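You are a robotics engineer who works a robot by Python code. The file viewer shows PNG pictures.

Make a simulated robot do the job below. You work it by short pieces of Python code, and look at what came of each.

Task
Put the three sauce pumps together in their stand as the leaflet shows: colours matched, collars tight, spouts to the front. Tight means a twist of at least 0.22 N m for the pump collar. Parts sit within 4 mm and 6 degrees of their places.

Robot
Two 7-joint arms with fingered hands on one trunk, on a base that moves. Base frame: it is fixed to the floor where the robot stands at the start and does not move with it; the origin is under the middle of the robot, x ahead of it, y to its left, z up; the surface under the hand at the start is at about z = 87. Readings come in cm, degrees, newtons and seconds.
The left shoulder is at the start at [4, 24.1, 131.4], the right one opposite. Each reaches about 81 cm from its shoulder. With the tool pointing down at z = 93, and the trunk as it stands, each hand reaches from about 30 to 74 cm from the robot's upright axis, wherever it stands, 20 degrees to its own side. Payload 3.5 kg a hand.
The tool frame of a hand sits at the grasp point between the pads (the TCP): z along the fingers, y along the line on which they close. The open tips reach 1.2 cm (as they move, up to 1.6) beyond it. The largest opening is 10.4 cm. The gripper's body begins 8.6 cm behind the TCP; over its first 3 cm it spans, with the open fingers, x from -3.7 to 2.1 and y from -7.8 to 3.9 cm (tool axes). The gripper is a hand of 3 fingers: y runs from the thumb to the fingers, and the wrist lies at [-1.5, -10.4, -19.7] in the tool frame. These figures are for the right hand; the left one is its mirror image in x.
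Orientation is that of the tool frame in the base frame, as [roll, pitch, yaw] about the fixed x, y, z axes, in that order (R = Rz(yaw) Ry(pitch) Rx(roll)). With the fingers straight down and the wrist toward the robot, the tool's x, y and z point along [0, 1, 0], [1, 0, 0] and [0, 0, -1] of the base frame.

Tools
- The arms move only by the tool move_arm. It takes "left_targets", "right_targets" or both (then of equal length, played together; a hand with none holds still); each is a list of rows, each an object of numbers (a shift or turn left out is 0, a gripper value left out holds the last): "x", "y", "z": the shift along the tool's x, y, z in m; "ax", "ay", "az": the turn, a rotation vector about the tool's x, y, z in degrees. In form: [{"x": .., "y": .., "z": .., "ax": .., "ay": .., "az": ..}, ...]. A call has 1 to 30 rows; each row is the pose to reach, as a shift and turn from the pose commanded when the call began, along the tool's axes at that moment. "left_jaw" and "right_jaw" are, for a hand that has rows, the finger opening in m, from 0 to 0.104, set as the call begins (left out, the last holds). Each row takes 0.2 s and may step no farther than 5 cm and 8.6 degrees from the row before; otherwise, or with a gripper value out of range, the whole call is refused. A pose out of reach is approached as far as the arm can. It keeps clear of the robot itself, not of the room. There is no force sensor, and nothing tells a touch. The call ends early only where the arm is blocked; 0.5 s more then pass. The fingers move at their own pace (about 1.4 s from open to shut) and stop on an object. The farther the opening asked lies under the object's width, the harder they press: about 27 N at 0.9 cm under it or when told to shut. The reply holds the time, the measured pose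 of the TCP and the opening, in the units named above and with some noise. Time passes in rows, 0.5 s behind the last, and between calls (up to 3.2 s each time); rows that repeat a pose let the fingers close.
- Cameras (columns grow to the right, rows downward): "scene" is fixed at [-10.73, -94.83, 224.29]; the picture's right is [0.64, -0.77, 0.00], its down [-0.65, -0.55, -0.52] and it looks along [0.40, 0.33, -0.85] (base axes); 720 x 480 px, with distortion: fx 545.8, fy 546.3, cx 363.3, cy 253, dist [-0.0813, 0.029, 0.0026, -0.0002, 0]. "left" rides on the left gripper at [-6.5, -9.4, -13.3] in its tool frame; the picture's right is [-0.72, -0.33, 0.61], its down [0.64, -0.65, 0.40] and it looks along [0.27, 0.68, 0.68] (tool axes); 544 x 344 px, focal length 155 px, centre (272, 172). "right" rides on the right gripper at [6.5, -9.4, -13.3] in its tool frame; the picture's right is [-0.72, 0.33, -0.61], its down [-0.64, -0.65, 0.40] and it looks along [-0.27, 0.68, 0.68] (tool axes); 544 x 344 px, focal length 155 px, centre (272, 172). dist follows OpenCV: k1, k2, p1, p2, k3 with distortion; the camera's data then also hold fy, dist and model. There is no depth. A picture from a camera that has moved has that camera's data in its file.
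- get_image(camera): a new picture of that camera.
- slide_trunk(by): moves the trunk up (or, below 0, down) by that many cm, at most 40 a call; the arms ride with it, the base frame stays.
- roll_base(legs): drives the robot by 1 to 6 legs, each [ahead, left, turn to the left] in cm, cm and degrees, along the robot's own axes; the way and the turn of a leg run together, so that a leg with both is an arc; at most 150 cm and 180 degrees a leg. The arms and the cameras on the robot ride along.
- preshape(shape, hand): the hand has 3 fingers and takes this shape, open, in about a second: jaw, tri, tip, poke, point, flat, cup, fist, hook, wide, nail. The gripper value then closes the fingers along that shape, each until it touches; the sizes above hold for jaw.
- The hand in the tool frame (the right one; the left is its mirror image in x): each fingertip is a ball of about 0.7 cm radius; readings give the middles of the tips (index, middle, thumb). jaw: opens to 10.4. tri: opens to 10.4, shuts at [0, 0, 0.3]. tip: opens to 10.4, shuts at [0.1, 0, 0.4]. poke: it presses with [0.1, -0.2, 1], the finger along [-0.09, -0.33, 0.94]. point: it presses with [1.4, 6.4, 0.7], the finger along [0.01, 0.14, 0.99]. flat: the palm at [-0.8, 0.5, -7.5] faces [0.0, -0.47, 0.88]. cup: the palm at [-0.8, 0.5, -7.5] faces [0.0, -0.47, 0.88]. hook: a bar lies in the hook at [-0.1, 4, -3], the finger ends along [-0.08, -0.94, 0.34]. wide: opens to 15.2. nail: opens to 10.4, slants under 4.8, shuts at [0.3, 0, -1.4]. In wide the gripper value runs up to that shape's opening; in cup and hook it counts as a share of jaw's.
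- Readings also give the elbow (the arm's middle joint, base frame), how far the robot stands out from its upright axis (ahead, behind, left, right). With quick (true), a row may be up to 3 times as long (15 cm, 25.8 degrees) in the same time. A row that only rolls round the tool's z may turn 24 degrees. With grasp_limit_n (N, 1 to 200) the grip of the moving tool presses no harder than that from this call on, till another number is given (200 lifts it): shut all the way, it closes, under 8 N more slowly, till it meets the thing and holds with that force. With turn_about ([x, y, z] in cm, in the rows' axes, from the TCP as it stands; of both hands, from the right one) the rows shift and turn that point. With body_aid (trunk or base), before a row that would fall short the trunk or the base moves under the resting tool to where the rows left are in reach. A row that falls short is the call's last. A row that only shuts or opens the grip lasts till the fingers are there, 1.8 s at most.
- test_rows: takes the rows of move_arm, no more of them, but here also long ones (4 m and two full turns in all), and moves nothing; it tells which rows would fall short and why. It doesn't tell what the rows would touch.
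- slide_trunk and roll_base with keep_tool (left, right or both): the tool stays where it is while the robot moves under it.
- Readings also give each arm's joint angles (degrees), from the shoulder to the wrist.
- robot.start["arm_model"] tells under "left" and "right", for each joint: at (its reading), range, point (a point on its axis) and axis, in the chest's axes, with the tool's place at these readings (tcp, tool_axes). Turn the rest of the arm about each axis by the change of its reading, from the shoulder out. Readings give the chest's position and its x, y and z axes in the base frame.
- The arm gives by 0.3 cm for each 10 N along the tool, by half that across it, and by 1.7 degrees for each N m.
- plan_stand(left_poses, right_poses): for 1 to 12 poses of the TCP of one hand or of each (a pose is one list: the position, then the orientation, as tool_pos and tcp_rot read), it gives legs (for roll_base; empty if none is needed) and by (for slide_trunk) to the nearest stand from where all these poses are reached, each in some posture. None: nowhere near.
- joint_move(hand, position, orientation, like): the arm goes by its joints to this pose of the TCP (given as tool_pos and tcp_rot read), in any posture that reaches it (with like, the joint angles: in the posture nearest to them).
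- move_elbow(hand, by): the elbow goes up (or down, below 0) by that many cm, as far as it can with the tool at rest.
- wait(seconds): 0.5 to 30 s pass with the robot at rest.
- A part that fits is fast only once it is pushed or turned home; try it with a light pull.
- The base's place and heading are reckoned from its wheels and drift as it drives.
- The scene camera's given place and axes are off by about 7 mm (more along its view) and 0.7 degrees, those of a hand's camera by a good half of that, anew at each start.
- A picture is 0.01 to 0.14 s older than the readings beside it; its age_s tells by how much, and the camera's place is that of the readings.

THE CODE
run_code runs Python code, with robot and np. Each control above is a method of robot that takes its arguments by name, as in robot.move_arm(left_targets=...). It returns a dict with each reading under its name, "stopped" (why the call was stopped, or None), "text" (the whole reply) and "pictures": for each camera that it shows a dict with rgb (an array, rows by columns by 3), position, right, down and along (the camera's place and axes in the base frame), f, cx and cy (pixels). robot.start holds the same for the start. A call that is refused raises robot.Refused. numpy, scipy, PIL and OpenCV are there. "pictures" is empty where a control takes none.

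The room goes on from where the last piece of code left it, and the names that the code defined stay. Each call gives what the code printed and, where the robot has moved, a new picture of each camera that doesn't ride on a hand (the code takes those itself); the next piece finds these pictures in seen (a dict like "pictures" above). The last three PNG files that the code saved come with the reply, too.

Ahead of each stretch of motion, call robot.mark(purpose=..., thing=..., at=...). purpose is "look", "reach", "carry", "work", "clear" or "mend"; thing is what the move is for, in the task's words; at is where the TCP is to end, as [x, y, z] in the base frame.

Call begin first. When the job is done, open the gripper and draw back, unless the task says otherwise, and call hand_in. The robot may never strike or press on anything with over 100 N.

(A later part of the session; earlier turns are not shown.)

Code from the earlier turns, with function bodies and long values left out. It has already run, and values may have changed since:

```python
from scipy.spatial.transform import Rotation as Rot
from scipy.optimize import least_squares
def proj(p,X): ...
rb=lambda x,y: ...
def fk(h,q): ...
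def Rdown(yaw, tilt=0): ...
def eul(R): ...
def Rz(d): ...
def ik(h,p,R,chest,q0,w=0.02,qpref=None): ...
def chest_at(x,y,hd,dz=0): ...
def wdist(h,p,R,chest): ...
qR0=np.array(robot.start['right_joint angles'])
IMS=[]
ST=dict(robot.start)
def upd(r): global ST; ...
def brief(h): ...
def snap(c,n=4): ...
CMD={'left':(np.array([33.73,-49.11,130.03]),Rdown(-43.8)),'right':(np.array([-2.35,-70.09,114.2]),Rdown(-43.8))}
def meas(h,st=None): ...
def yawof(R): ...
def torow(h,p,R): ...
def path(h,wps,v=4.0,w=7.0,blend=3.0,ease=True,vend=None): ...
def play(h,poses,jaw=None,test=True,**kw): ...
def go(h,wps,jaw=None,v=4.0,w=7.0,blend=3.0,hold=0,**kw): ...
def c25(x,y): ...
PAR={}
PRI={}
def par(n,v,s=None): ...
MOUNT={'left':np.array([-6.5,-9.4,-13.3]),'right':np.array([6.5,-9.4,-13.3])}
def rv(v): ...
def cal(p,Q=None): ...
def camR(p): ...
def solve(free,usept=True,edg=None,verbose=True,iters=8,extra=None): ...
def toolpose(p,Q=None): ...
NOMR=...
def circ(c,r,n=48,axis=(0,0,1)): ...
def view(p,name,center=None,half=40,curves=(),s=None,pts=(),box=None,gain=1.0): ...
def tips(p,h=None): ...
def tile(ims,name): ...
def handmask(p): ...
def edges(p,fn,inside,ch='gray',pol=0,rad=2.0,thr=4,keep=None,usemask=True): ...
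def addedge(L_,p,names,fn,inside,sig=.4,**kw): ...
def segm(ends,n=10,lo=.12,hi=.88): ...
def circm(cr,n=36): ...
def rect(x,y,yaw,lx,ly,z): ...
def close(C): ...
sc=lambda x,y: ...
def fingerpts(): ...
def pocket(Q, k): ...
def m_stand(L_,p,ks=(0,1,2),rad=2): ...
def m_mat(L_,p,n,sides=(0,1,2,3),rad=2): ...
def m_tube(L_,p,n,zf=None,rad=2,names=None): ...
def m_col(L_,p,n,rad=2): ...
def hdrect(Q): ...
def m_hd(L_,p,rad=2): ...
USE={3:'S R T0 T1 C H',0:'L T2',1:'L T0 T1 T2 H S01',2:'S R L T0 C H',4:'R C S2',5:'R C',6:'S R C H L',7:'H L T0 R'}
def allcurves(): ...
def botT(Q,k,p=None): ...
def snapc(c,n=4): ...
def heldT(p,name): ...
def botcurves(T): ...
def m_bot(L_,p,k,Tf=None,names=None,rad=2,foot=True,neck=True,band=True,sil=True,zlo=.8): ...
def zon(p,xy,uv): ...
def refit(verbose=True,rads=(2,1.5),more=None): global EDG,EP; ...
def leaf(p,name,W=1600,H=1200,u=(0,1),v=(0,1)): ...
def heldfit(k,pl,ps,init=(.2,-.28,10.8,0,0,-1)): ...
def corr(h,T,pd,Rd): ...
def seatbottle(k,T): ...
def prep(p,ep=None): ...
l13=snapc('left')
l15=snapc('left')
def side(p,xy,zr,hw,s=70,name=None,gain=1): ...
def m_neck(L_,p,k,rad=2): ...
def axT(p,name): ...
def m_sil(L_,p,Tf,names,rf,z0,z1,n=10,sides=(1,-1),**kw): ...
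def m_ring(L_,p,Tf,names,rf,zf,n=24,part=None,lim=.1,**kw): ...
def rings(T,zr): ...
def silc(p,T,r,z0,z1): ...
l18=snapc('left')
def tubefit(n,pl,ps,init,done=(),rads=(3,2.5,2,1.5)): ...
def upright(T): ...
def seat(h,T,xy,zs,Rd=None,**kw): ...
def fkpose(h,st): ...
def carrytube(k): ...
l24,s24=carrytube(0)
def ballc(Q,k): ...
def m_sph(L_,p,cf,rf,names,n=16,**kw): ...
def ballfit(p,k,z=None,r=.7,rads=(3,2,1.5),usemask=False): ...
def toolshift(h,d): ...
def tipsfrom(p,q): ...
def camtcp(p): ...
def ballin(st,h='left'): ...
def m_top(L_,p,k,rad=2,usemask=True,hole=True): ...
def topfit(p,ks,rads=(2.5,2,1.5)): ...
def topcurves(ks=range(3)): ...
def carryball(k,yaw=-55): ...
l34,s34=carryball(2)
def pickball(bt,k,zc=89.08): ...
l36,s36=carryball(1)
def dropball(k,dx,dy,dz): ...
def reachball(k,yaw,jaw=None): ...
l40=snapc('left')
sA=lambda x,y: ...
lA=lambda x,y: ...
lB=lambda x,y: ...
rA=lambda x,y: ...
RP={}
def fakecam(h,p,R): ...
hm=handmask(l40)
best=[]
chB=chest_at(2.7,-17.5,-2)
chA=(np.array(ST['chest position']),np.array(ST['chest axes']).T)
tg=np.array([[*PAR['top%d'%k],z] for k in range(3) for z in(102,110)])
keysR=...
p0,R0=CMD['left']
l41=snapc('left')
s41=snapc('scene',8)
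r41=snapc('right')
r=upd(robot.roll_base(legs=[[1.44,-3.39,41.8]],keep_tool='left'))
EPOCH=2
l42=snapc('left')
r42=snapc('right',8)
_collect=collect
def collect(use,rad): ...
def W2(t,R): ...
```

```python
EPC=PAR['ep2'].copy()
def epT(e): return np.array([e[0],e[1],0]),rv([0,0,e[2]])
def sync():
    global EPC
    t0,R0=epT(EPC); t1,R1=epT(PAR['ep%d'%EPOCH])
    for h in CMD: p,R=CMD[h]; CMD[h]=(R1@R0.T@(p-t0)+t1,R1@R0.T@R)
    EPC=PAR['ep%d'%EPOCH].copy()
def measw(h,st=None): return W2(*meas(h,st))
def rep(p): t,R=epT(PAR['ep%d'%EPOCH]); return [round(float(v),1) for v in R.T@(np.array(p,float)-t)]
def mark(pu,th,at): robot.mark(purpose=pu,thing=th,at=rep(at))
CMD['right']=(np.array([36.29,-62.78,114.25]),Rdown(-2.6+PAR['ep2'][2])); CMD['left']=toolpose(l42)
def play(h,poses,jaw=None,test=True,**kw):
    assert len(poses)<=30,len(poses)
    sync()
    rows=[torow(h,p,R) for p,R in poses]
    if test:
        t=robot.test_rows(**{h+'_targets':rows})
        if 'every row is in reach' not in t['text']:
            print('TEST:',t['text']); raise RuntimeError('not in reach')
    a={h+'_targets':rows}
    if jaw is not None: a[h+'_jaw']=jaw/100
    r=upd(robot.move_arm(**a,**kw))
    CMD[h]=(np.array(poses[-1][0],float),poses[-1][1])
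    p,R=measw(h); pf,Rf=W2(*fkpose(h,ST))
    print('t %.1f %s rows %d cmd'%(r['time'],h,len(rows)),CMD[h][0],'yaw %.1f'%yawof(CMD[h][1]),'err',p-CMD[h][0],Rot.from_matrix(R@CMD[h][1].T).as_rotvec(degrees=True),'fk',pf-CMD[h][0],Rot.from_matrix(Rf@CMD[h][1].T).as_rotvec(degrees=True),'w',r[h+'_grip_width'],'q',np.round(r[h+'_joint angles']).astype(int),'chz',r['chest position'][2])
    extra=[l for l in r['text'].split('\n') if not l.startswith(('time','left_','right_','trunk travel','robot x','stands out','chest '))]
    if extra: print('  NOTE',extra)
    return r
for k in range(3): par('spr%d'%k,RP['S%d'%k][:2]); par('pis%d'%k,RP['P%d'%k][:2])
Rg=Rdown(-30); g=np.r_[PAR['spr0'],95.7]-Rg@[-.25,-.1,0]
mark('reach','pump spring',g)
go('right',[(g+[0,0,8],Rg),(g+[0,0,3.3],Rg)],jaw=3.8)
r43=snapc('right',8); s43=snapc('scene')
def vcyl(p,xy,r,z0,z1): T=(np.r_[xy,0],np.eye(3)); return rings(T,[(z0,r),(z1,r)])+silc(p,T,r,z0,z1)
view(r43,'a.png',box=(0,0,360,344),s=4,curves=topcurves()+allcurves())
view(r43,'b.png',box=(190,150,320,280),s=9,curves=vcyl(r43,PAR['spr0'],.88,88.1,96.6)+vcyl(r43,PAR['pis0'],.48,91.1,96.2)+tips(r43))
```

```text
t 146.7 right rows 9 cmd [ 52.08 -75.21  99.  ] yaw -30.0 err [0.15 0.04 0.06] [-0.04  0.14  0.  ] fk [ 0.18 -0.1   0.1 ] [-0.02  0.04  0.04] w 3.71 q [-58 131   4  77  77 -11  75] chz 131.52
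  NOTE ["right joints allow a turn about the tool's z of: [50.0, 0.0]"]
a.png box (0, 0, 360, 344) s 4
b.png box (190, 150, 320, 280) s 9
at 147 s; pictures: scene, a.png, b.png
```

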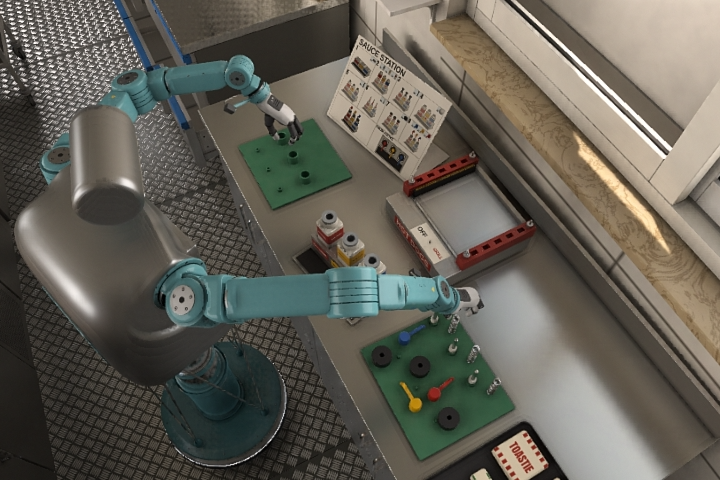

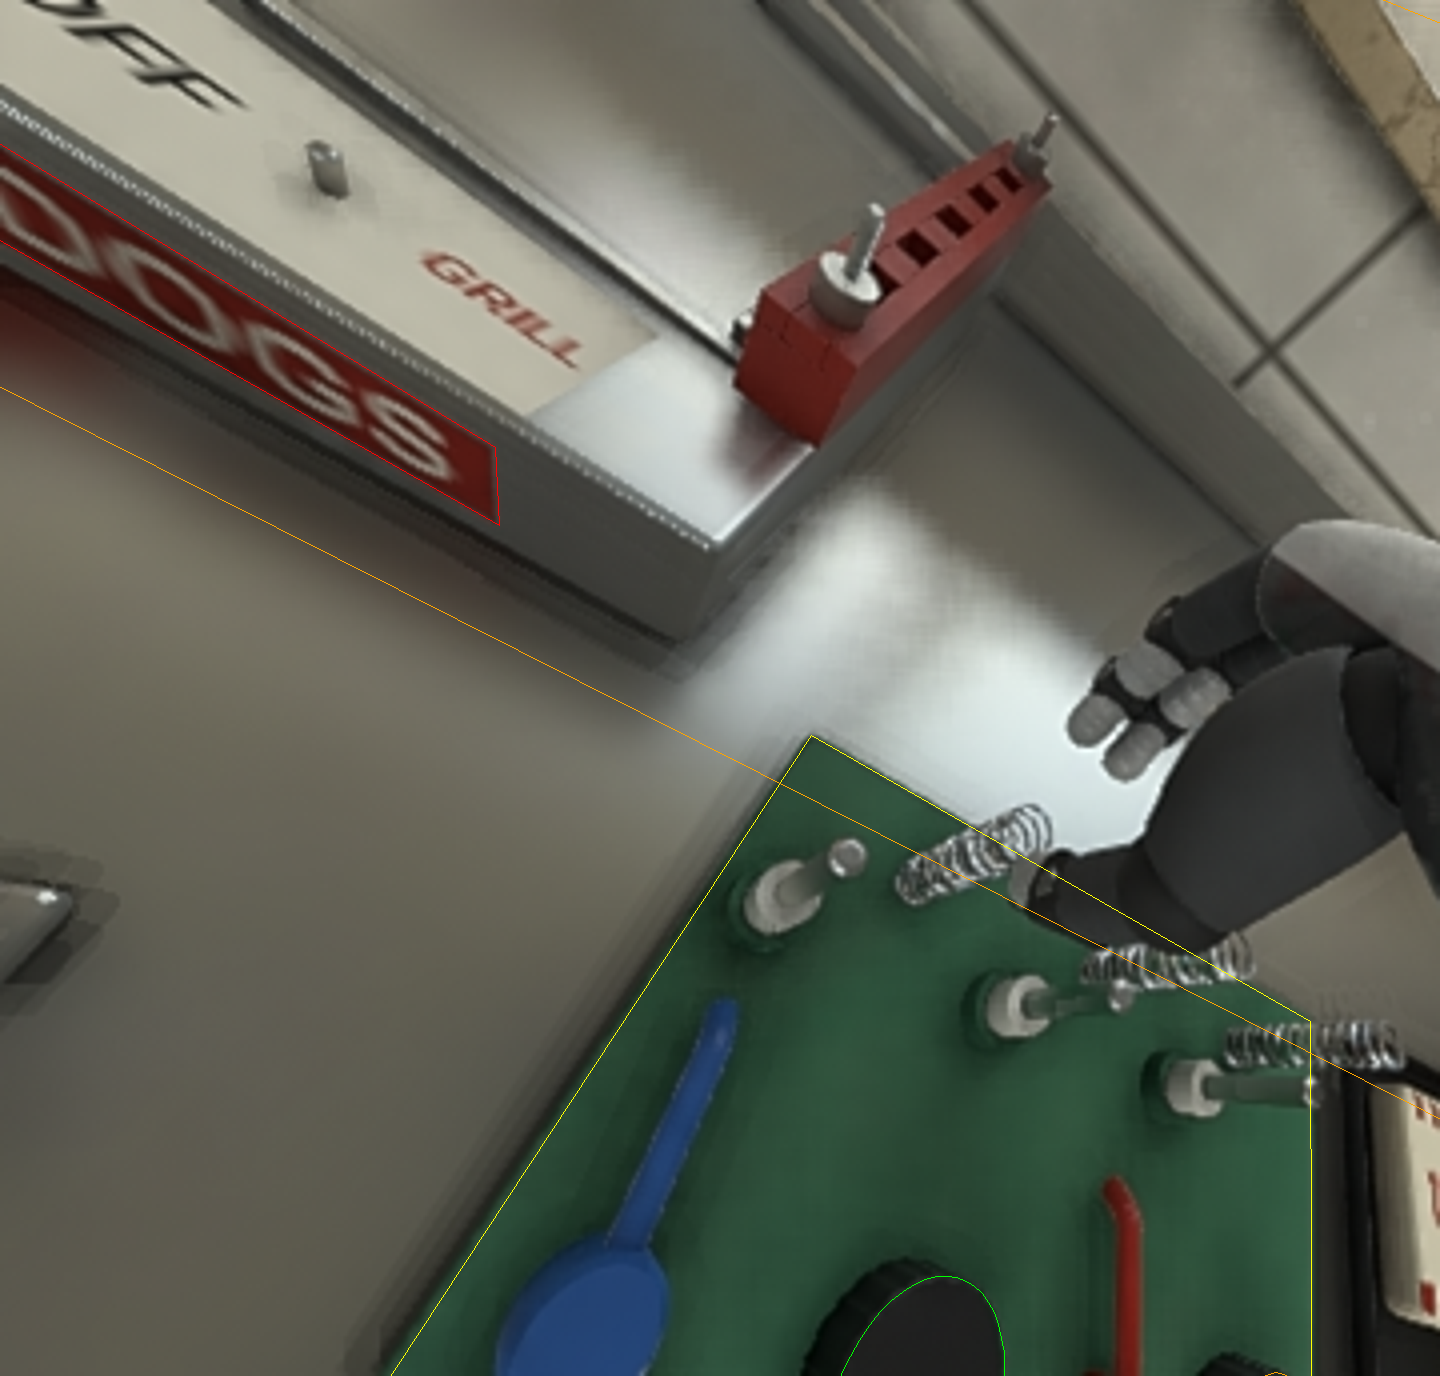

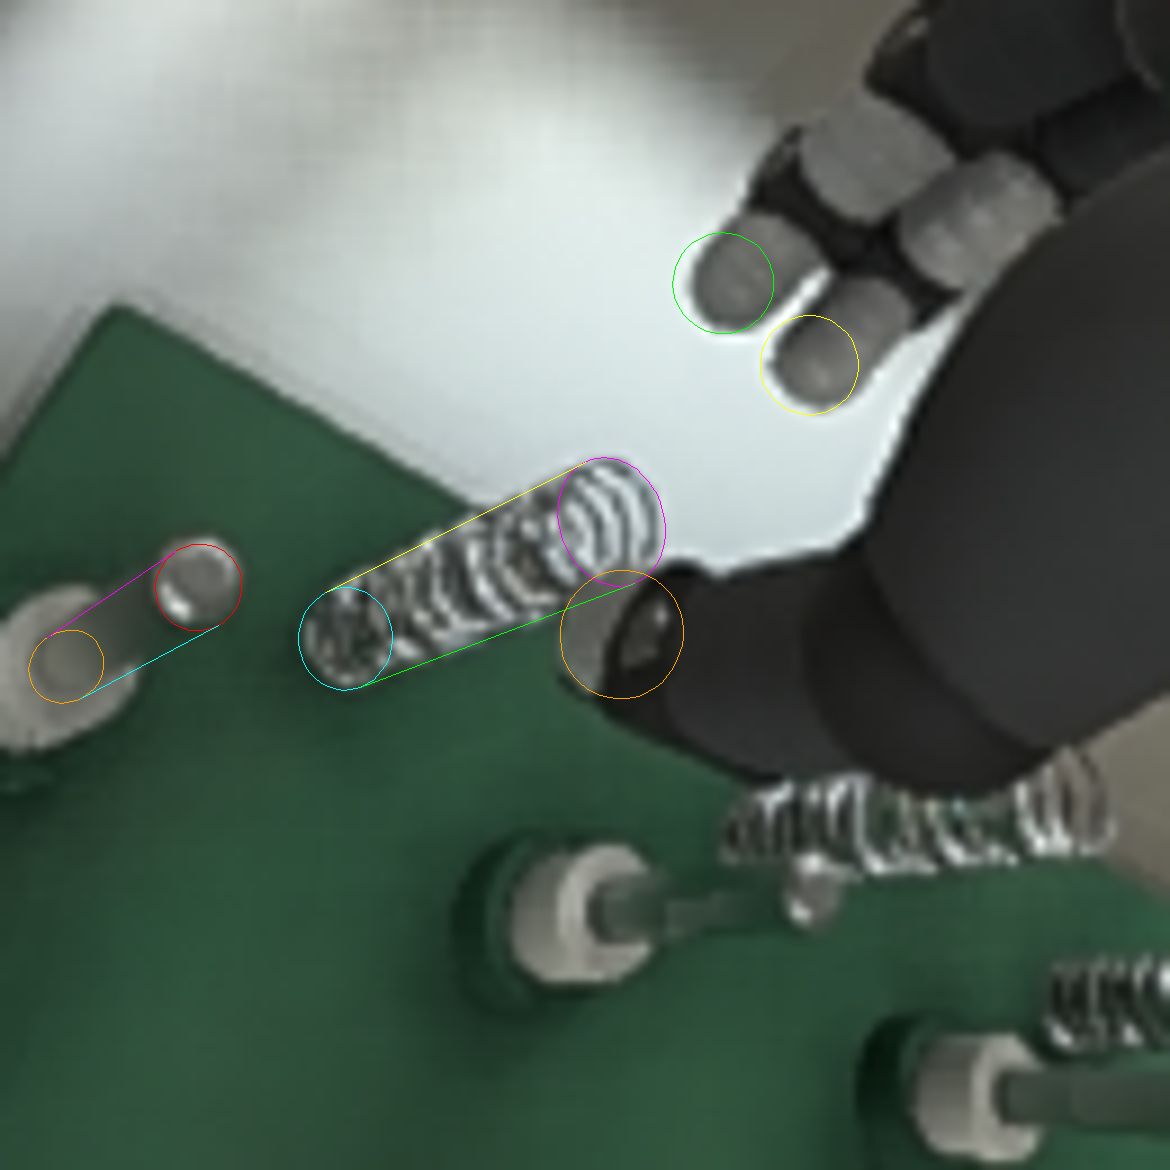

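```python
USE.update({r43['id']:'H R C1'}); refit(verbose=False); sync(); print(PAR['he_right'],PAR['ep2'],PAR['im%d'%r43['id']])
def intool(p,X): t,R=toolpose(p); return R.T@(np.array(X)-t)
st_=intool(r43,np.r_[PAR['spr0'],96.6]); print(st_)
p0,R0=CMD['right']; p1=p0+R0@[st_[0]+.25,st_[1]+.1,0]
play('right',[(np.r_[p1[:2],z],R0) for z in(97.6,96.3,95.7)])
r44=snapc('right')
play('right',[CMD['right']]*3,jaw=0,grasp_limit_n=6); print(ST['right_fingertips'],ballin(ST,'right'))
r45=snapc('right')
tile([view(p,None,box=(215,165,300,250),s=10,gain=1.3,curves=vcyl(p,PAR['spr0'],.88,88.1,96.6)) for p in(r44,r45)],'a.png')
```

```text
[-0.17  0.25 -0.23  0.02 -0.25 -0.04] [-0.08  0.02  0.37] [-0.01 -0.05 -0.01  0.08 -0.02 -0.05]
[-0.18 -0.17  2.4 ]
t 147.7 right rows 3 cmd [ 52.02 -75.14  95.7 ] yaw -30.0 err [ 0.1  -0.08  0.05] [-0.12  0.19  0.  ] fk [ 0.12 -0.08  0.06] [-0.05  0.11  0.1 ] w 3.83 q [-66 128  11  74  67 -12  83] chz 131.52
  NOTE ["right joints allow a turn about the tool's z of: [20.0, -10.0]"]
t 149.8 right rows 3 cmd [ 52.02 -75.14  95.7 ] yaw -30.0 err [ 0.11 -0.07  0.05] [-0.09  0.05  0.  ] fk [ 0.14 -0.09  0.08] [-0.02  0.04  0.1 ] w 0.95 q [-66 128  11  74  67 -12  83] chz 131.52
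  NOTE ["right joints allow a turn about the tool's z of: [20.0, -10.0]"]
[[0.66, 0.81, 0.35], [-1.12, 1.07, 0.35], [0.04, -1.75, 0.27]] (array([-0.41, -0.29]), np.float64(1.5311870342270872))
at 150 s; pictures: scene, a.png
```

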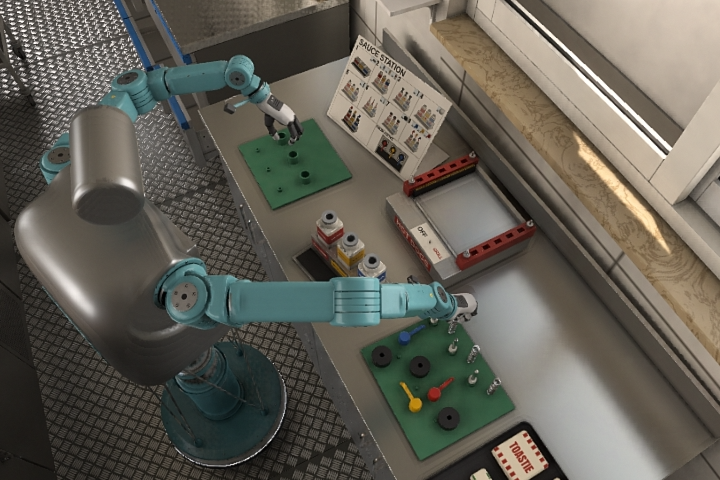

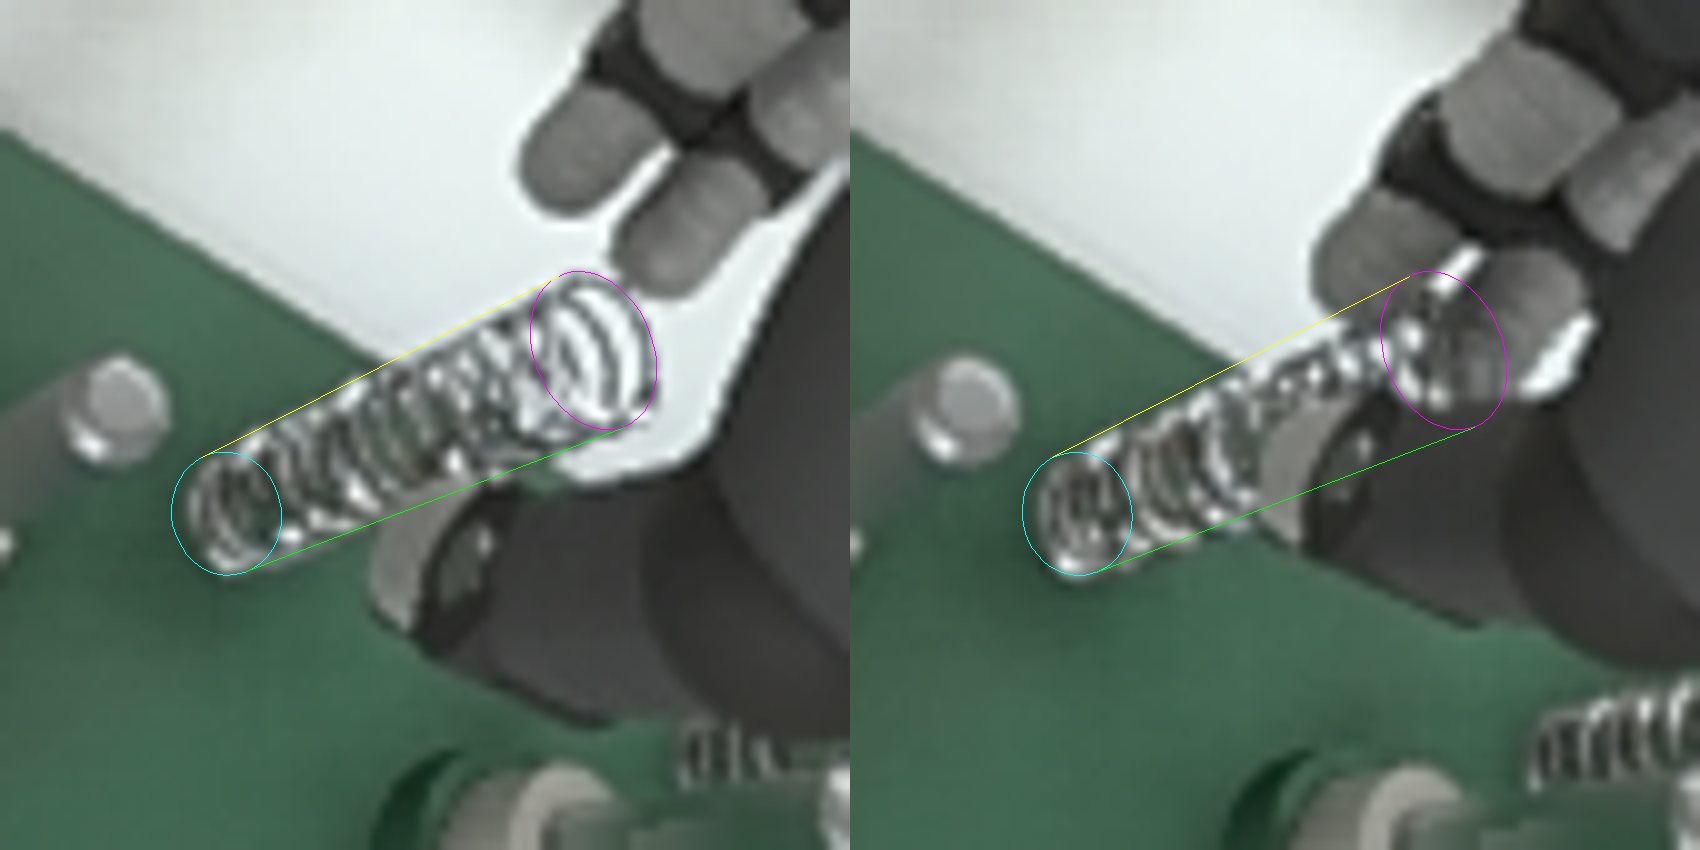

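```python
def carryto(k,off,zh,yaw,lift,thing,zend,v=3.0):
    Rp=Rdown(yaw); t=np.r_[PAR['top%d'%k],zh]-Rp@[off[0],off[1],0]; p0,R0=CMD['right']
    mark('carry',thing,[t[0],t[1],zend])
    d=(t-p0)[:2]; f=np.clip((-58-p0[1])/d[1],0,.9); mid=np.r_[p0[:2]+f*d,zh+.3]
    ps=[(p0+[0,0,z],R0) for z in(.7,2.0)]; keep=CMD['right']; CMD['right']=ps[-1]
    ps+=path('right',[(p0+[0,0,lift+2],R0),(mid,Rdown(yawof(R0)+f*(yaw-yawof(R0)))),(t,Rp)],v,7,2.0); CMD['right']=keep
    play('right',ps); print(ST['right_fingertips'],ballin(ST,'right'))
    return snapc('right',8),snapc('left',8),snapc('scene',8)
def regis(p,ks=range(3),rads=(2.5,2,1.5),mat=False):
    for rad in rads:
        E=[]; o=sum([m_top(E,p,k,rad) for k in ks],[]); o+=m_hd(E,p,rad)
        if mat: o+=m_mat(E,p,'matR',rad=rad)
        solve(['im%d'%p['id']],usept=False,edg=E,verbose=False)
    return o
def show3(pr,pl,ps,T,zr,sil,X,name='a.png',gain=1.2,pts=((),(),())):
    ims=[]
    for p,half,s,o in zip((pr,pl,ps),(36,24,24),(10,15,15),pts):
        cv=rings(T,zr)+sum([silc(p,T,*q) for q in sil],[])+topcurves()
        ims.append(view(p,None,center=X,half=half,s=s,curves=cv,gain=gain,pts=o))
    tile(ims,name)
r46,l46,s46=carryto(2,(-.3,-.15),113.2,15,6,'pump spring',105.5)
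regis(r46); regis(l46,mat=True)
par('hs',[-.35,-.3,0,0,0],[.3,.3,.05,4,4]); T=axT(r46,'hs')(PAR)
show3(r46,l46,s46,T,[(.9,.88),(-7.55,.88)],[(.88,-7.55,.9)],np.r_[PAR['top2'],107])
```

```text
t 153.3 right rows 15 cmd [ 47.43 -50.34 113.2 ] yaw 15.0 err [-0.07  0.01  0.05] [ 0.02  0.32 -0.33] fk [0.11 0.   0.07] [ 0.11  0.24 -0.24] w 0.85 q [-23 132   8 118  89 -20  39] chz 131.55
  NOTE ["right joints allow a turn about the tool's z of: [0.0, 0.0]"]
[[0.6, 0.77, 0.36], [-1.12, 1.07, 0.35], [0.04, -1.75, 0.27]] (array([-0.48, -0.31]), np.float64(1.5262447047317038))
at 153 s; pictures: scene
```

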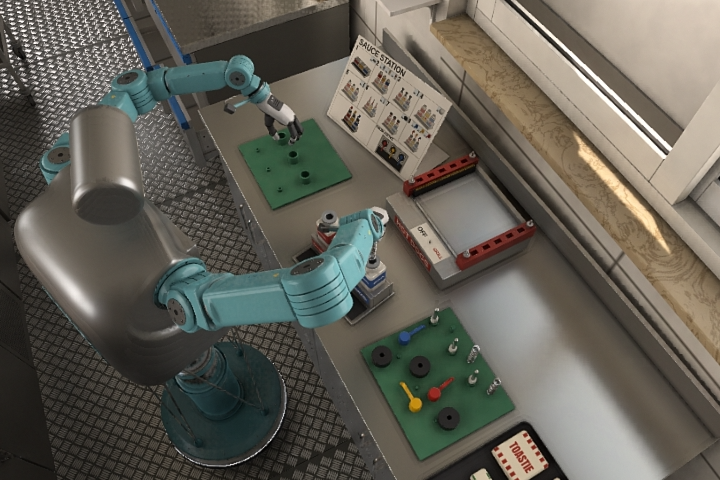

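View /workdir/runs/start0/a.png

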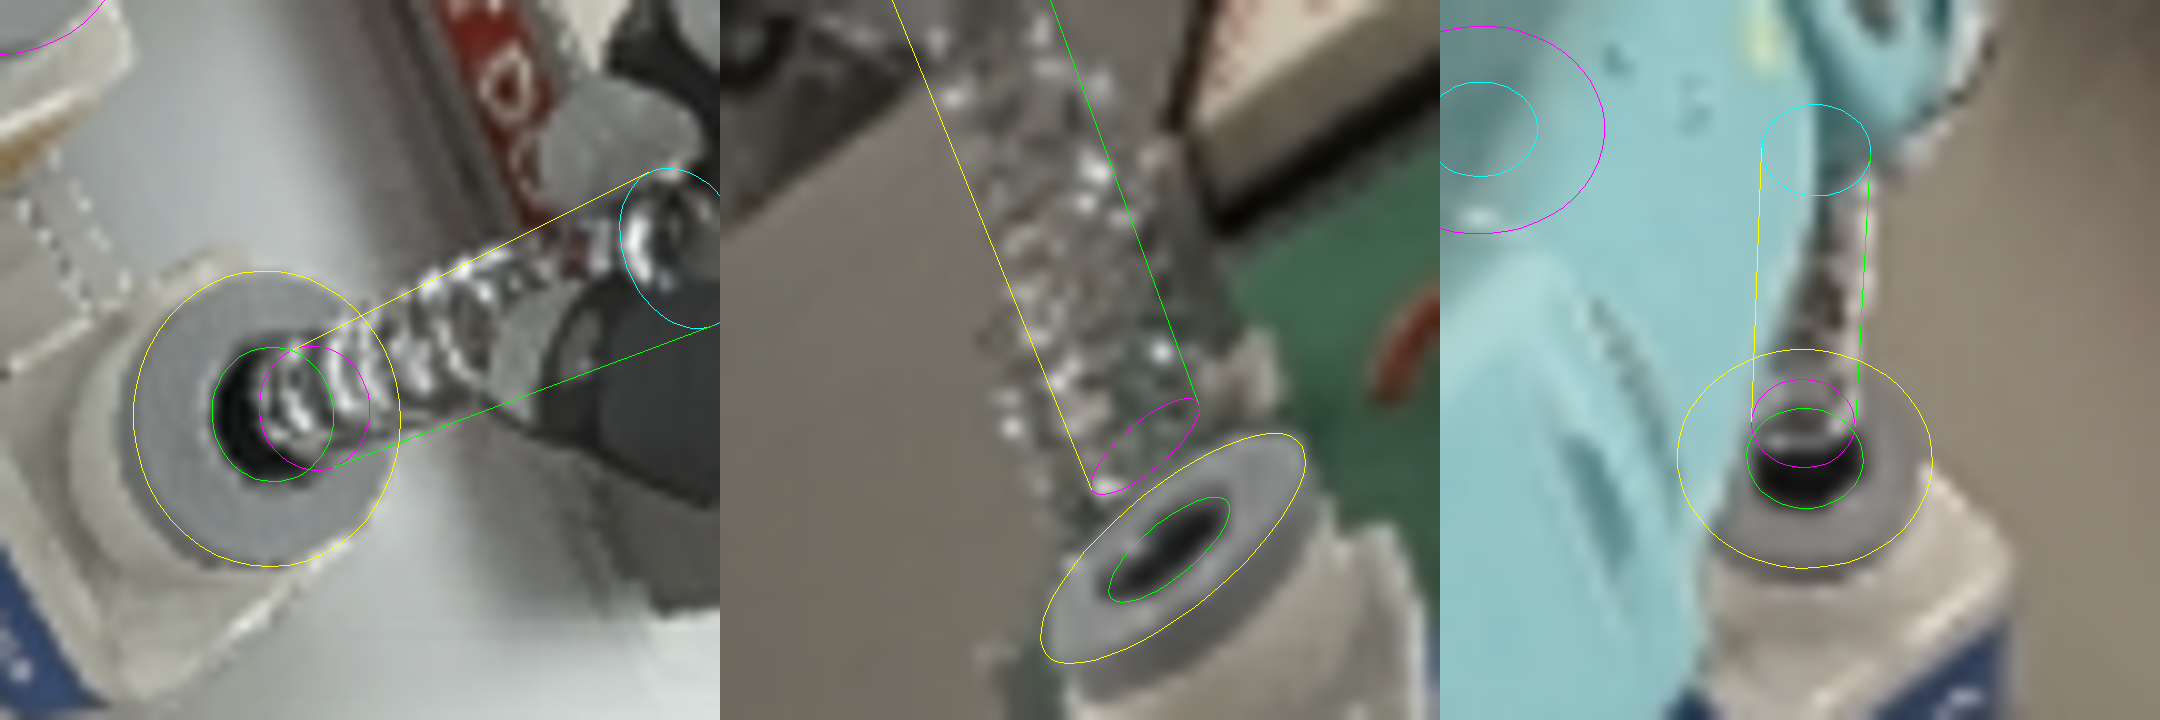

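```python
def show3(pr,pl,ps,T,zr,sil,X,name='a.png',gain=1.2,pts=((),(),())):
    ims=[]
    for p,half,s,o in zip((pr,pl,ps),(36,20,20),(11,15,15),pts):
        cv=rings(T,zr)+sum([silc(p,T,*q) for q in sil],[])+topcurves()
        ims.append(view(p,None,center=X,half=half,s=s,curves=cv,gain=gain,pts=o))
    tile(ims,name)
def adjust(p,n,zb,duv):
    """tilt the held part about the grip so that its point at depth zb moves by duv pixels in picture p"""
    Tf=axT(p,n); c=cal(p); foot=lambda Q:(lambda T:T[0]+zb*T[1][:,2])(Tf(Q)); u=proj(c,foot(PAR))[0]+duv
    def f(a): Q=dict(PAR); Q[n]=np.r_[PAR[n][:3],a]; return proj(c,foot(Q))[0]-u
    PAR[n][3:]=least_squares(f,PAR[n][3:]).x; return Tf(PAR)
T=adjust(r46,'hs',-7.55,[-.1,-.45]); print(PAR['hs'],T[0]-7.55*T[1][:,2],PAR['top2'],T[1][:,2]*57.3)
seat('right',T,PAR['top2'],(112.5,111.8,111.0,110.2))
r47=snapc('right'); l47=snapc('left'); s47=snapc('scene'); regis(r47,(0,1)); PAR['im%d'%l47['id']]=PAR['im%d'%l46['id']].copy(); T=axT(r47,'hs')(PAR)
show3(r47,l47,s47,T,[(.9,.88),(-7.55,.88)],[(.88,-7.55,.9)],np.r_[PAR['top2'],106])
```

```text
[-0.35 -0.3   0.   -0.35  0.35] [ 47.19 -50.71 105.65] [ 47.36 -50.67] [ 0.03 -0.47 57.3 ]
t 154.4 right rows 4 cmd [ 47.6  -50.24 110.2 ] yaw 15.0 err [0.08 0.08 0.14] [0.16 0.05 0.17] fk [ 0.05 -0.    0.06] [0.17 0.07 0.21] w 0.85 q [-29 130  10 118  75 -19  50] chz 131.55
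  NOTE ["right joints allow a turn about the tool's z of: [130.0, 0.0]"]
at 154 s; pictures: scene, a.png
```

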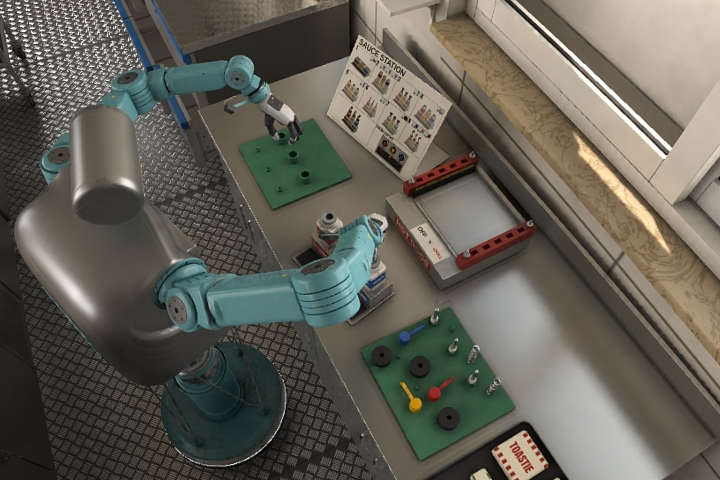

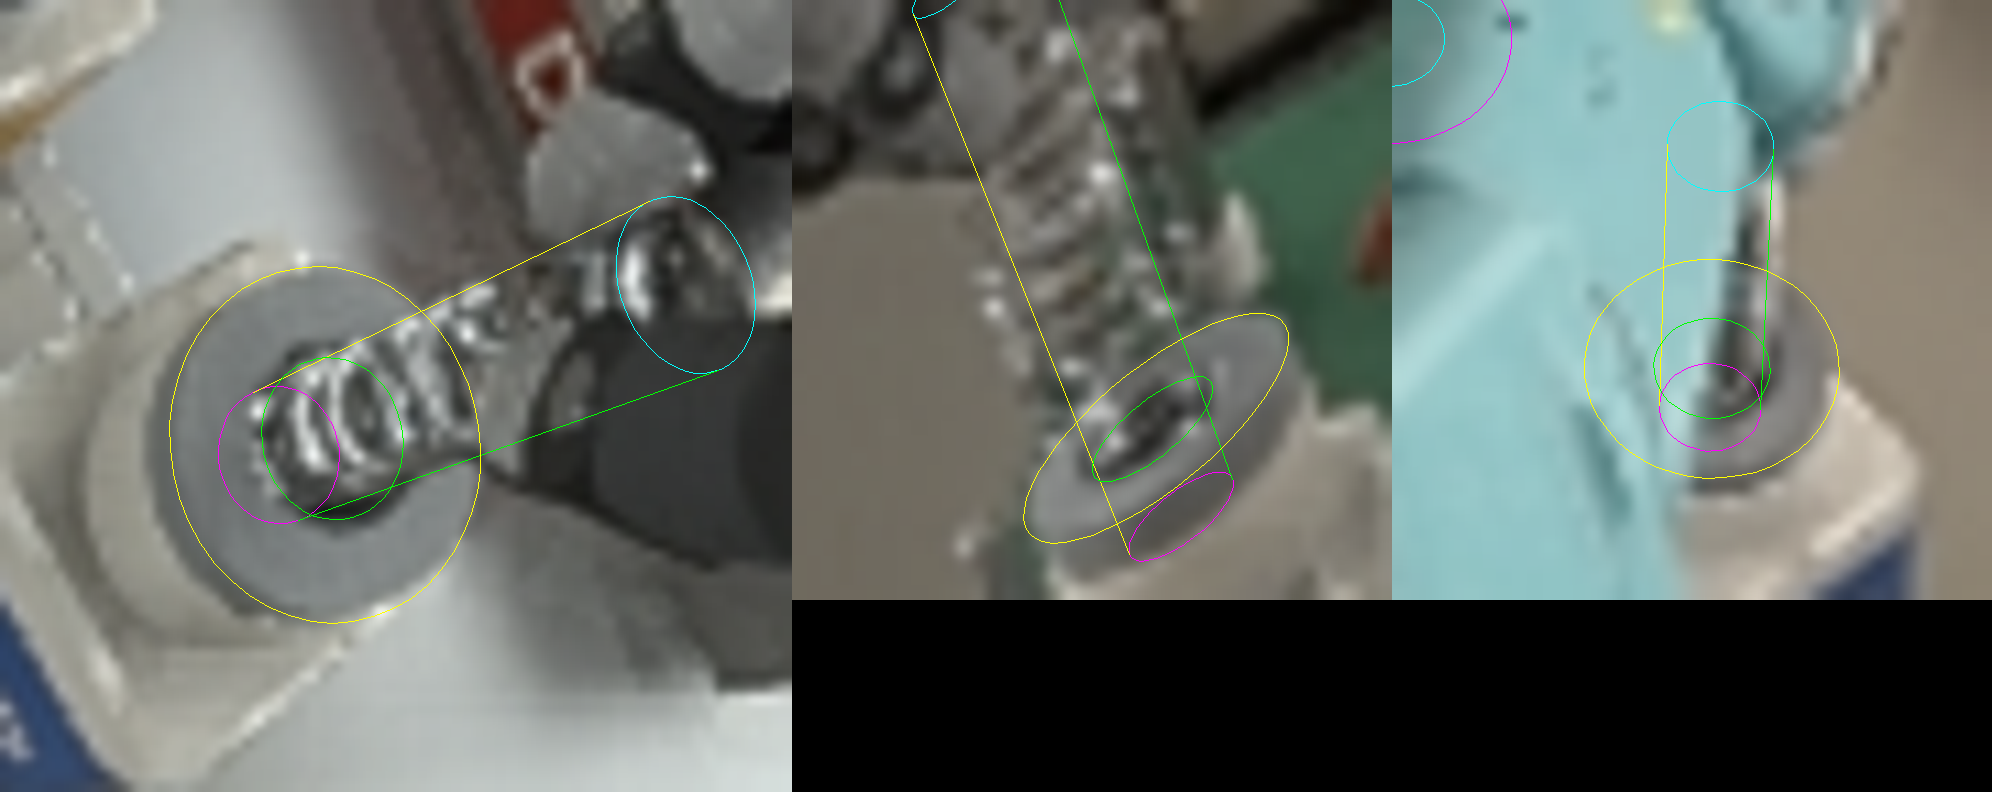

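```python
p0,R0=CMD['right']; p1=p0+R0@[-.03,-.07,0]
play('right',[(np.r_[p1[:2],z],R0) for z in(109.0,107.5,106.2,105.45)])
ra=snapc('right')
mark('clear','pump spring',CMD['right'][0])
go('right',[CMD['right']],jaw=3.8)
rb_=snapc('right'); lb_=snapc('left'); PAR['im%d'%lb_['id']]=PAR['im%d'%l46['id']].copy(); X=np.r_[PAR['top2'],PAR['topz']]
tile([view(ra,None,box=(235,175,295,235),s=11,gain=1.3),view(rb_,None,box=(235,175,295,235),s=11,gain=1.4),view(lb_,None,center=X,half=20,s=16,gain=1.3)],'a.png')
for k,yaw in((1,-35),(2,-45)):
    g=np.r_[PAR['spr%d'%k],95.7]; Rg=Rdown(yaw); p0,R0=CMD['right']
    print(robot.test_rows(right_targets=[torow('right',p0+[0,0,3],R0),torow('right',g+[0,0,8],Rg),torow('right',g,Rg)])['text'])
```

```text
t 155.7 right rows 4 cmd [ 47.54 -50.29 105.45] yaw 15.0 err [-0.02  0.02  0.02] [ 0.18 -0.05  0.17] fk [0.2  0.06 0.13] [ 0.16 -0.09  0.19] w 0.93 q [-41 125  17 117  58 -22  60] chz 131.55
  NOTE ["right joints allow a turn about the tool's z of: [110.0, -110.0]"]
t 157.1 right rows 1 cmd [ 47.54 -50.29 105.45] yaw 15.0 err [ 0.01 -0.02  0.01] [ 0.18 -0.05  0.17] fk [ 0.19 -0.    0.09] [ 0.17 -0.02  0.16] w 3.73 q [-41 125  17 117  58 -22  60] chz 131.55
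  NOTE ["right joints allow a turn about the tool's z of: [110.0, -110.0]"]
right hand would fall short: row 3 (row 3: joint 1 at its end (1 is at the shoulder); short by 0.8 cm and 0.0 degrees; another posture of the arm reaches the last pose; with body_aid the robot looks for a place from which the rows are in reach)
right fingertips at the last pose, as now bent (base frame): [[50.2, -85.3, 95.4], [49.3, -86.8, 95.4], [45.6, -82.8, 95.5]]
right hand would fall short: row 3 (row 3: joint 1, 5 at its end (1 is at the shoulder); short by 5.1 cm and 0.0 degrees; another posture of the arm reaches the last pose; with body_aid the robot looks for a place from which the rows are in reach)
right fingertips at the last pose, as now bent (base frame): [[46.3, -94.5, 95.4], [45.2, -95.8, 95.4], [42.2, -91.2, 95.5]]
at 157 s; pictures: scene, a.png
```

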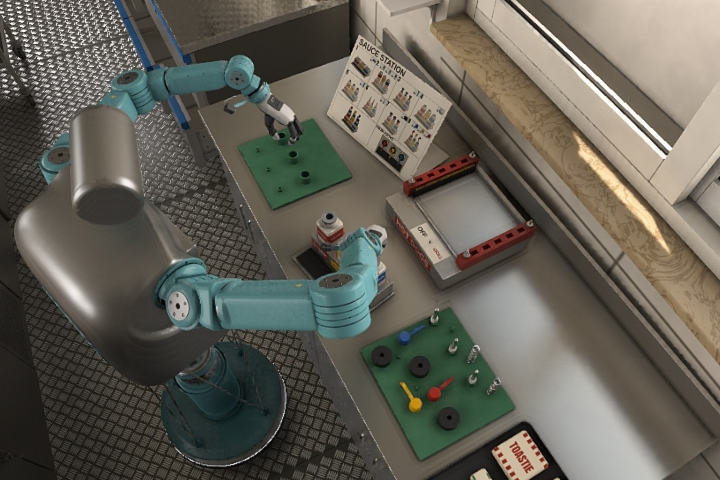

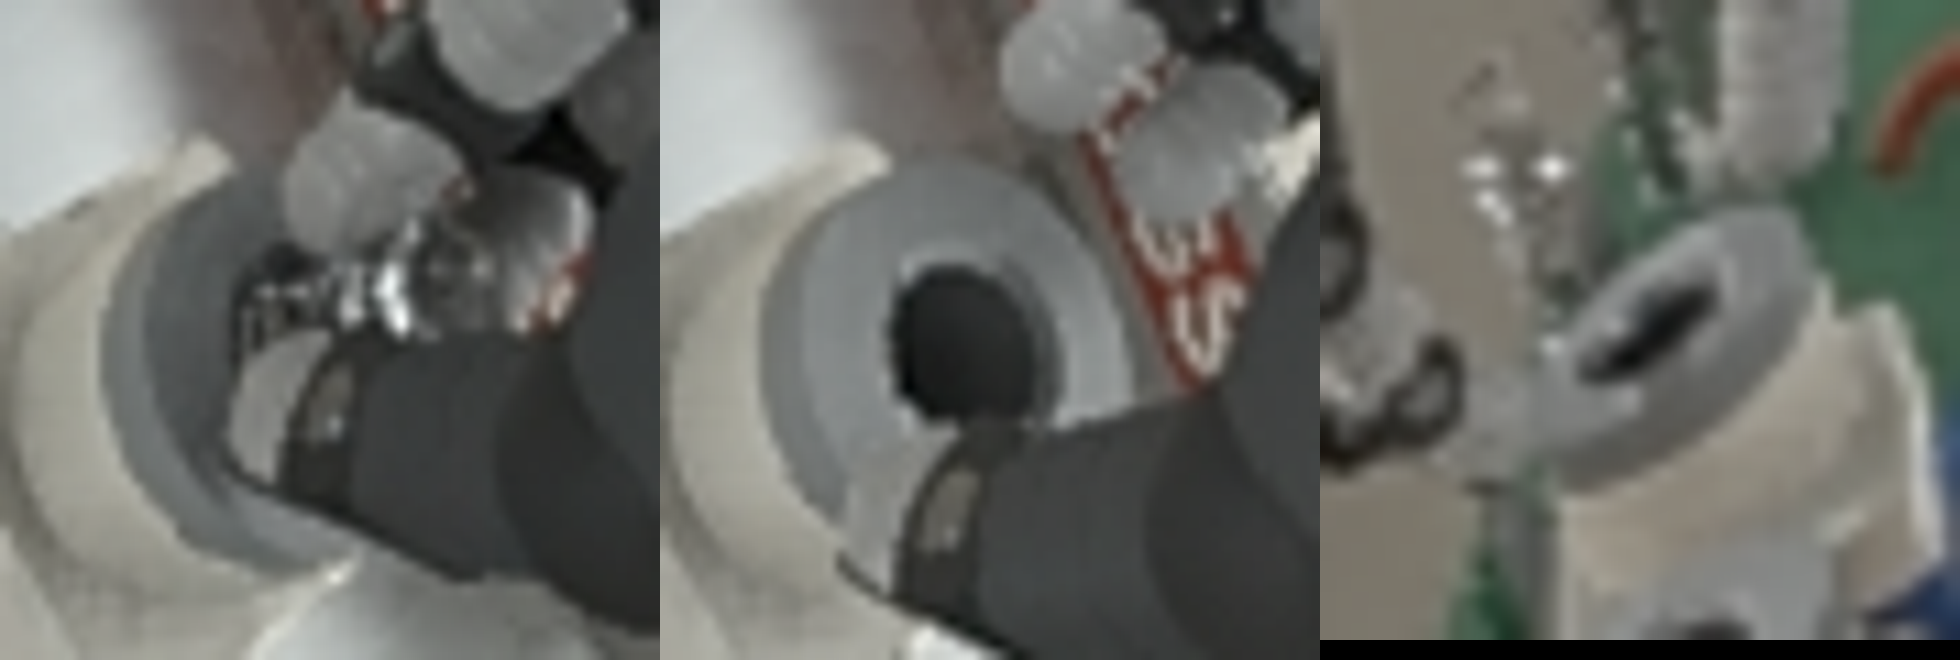

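```python
def chestw(): return W2(np.array(ST['chest position']),np.array(ST['chest axes']).T)
ch=chestw(); p0,R0=CMD['right']
qs,e,m,el=ik('right',p0+[0,0,6],R0,ch,np.array(ST['right_joint angles']),qpref=np.array(ST['right_joint angles'])); print(qs,e)
for z in(104,108):
    qt,e,m,el=ik('right',np.r_[PAR['spr1'],z],Rdown(-35),ch,np.array([45,70,-45,70,70,-50,25.]),qpref=np.array([45,70,-45,70,70,-50,25.])); print(z,qt,e,m,el)
    for a in np.linspace(0,1,9):
        t,R,pts=fk('right',qs+(qt-qs)*a); print('  ',ch[0]+ch[1]@t,(ch[1]@R)[:,2],ch[0]+ch[1]@pts[3])
```

```text
[-28.45 125.46  14.15 118.75  78.71 -25.61  43.67] 0.0012561290956838922
104 [ 46.35  76.22 -44.59  69.71  64.02 -52.26  28.62] 0.00016605682603143955 62.735171793027035 [ 12.38 -70.45 126.16]
   [ 47.54 -50.29 111.45] [ 0.   -0.01 -1.  ] [ 16.68 -65.96 145.35]
   [ 49.58 -59.08 114.2 ] [ 0.09 -0.06 -0.99] [ 13.11 -67.8  144.28]
   [ 49.71 -67.15 115.85] [ 0.13 -0.1  -0.99] [ 10.14 -69.29 142.32]
   [ 48.68 -73.98 115.99] [ 0.15 -0.12 -0.98] [  8.01 -70.42 139.68]
   [ 47.3  -79.2  114.67] [ 0.14 -0.12 -0.98] [  6.87 -71.18 136.62]
   [ 46.24 -82.68 112.21] [ 0.12 -0.09 -0.99] [  6.79 -71.56 133.44]
   [ 45.97 -84.46 109.2 ] [ 0.09 -0.06 -0.99] [  7.77 -71.57 130.46]
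   [ 46.65 -84.8  106.27] [ 0.05 -0.02 -1.  ] [  9.69 -71.19 127.94]
   [ 48.24 -84.06 104.  ] [ 0.  0. -1.] [ 12.38 -70.45 126.16]
108 [ 50.34  77.62 -42.89  71.51  64.53 -58.14  27.17] 0.00017674255497116586 56.85812326169584 [ 12.2  -70.67 127.27]
   [ 47.54 -50.29 111.45] [ 0.   -0.01 -1.  ] [ 16.68 -65.96 145.35]
   [ 49.58 -59.06 114.59] [ 0.09 -0.07 -0.99] [ 13.03 -67.74 144.44]
   [ 49.69 -67.08 116.69] [ 0.13 -0.12 -0.98] [  9.99 -69.2  142.6 ]
   [ 48.64 -73.86 117.33] [ 0.15 -0.14 -0.98] [  7.81 -70.32 140.06]
   [ 47.24 -79.05 116.5 ] [ 0.14 -0.14 -0.98] [  6.65 -71.1  137.09]
   [ 46.2  -82.52 114.57] [ 0.12 -0.11 -0.99] [  6.57 -71.52 134.03]
   [ 45.95 -84.34 112.09] [ 0.09 -0.07 -0.99] [  7.56 -71.59 131.18]
   [ 46.66 -84.73 109.7 ] [ 0.05 -0.03 -1.  ] [  9.5  -71.31 128.84]
   [ 48.24 -84.06 108.  ] [ 0.  0. -1.] [ 12.2  -70.67 127.27]
at 157 s; pictures: none, as the robot has not moved
```

```python
def jmove(h,p,R,like=None):
    sync(); t,Re=epT(PAR['ep%d'%EPOCH]); pr=Re.T@(np.array(p,float)-t); Rr=Re.T@R
    a=dict(hand=h,position=[float(v) for v in pr],orientation=[float(v) for v in eul(Rr)])
    if like is not None: a['like']=[float(v) for v in like]
    r=upd(robot.joint_move(**a)); CMD[h]=(np.array(p,float),R); pm,Rm=measw(h)
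    print('t',r['time'],'jm err',pm-p,Rot.from_matrix(Rm@R.T).as_rotvec(degrees=True),'fk',W2(*fkpose(h,ST))[0]-p,np.round(r[h+'_joint angles']))
p0,R0=CMD['right']
go('right',[(p0+[0,0,4.5],R0)],v=3)
Rg=Rdown(-35); g=np.r_[PAR['spr1'],95.7]-Rg@[-.3,-.25,0]
mark('reach','pump spring',g)
jmove('right',g+[0,0,6],Rg,[45,76,-45,70,64,-50,29])
r48=snapc('right',8); E=[]; m_mat(E,r48,'matR'); m_hd(E,r48); [m_col(E,r48,'col%d'%k) for k in range(3)]; solve(['im%d'%r48['id']],usept=False,edg=E,verbose=False); print(PAR['im%d'%r48['id']])
view(r48,'a.png',box=(130,150,330,290),s=8,curves=sum([vcyl(r48,PAR['spr%d'%k],.88,88.1,96.6) for k in(1,2)],[])+sum([vcyl(r48,PAR['pis%d'%k],.48,91.1,96.2) for k in range(3)],[])+[close(rect(*PAR['matR'],88.08))])
print(intool(r48,np.r_[PAR['spr1'],96.6]))
```

```text
t 158.1 right rows 2 cmd [ 47.54 -50.29 109.95] yaw 15.0 err [ 0.02 -0.04  0.15] [ 0.18 -0.05  0.27] fk [ 0.05 -0.07 -0.11] [ 0.19 -0.03  0.27] w 3.76 q [-29 132   9 118  74 -18  52] chz 131.29
  NOTE ["right joints allow a turn about the tool's z of: [130.0, 0.0]"]
t 160.9 jm err [ 0.09  0.02 -0.1 ] [-0.02  0.14  0.17] fk [-0.07  0.04 -0.03] [ 44.  73. -42.  67.  62. -51.  28.]
[ 0.01  0.02 -0.   -0.01  0.01  0.05]
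a.png box (130, 150, 330, 290) s 8
[-0.34 -0.27  4.97]
at 161 s; pictures: scene, a.png
```

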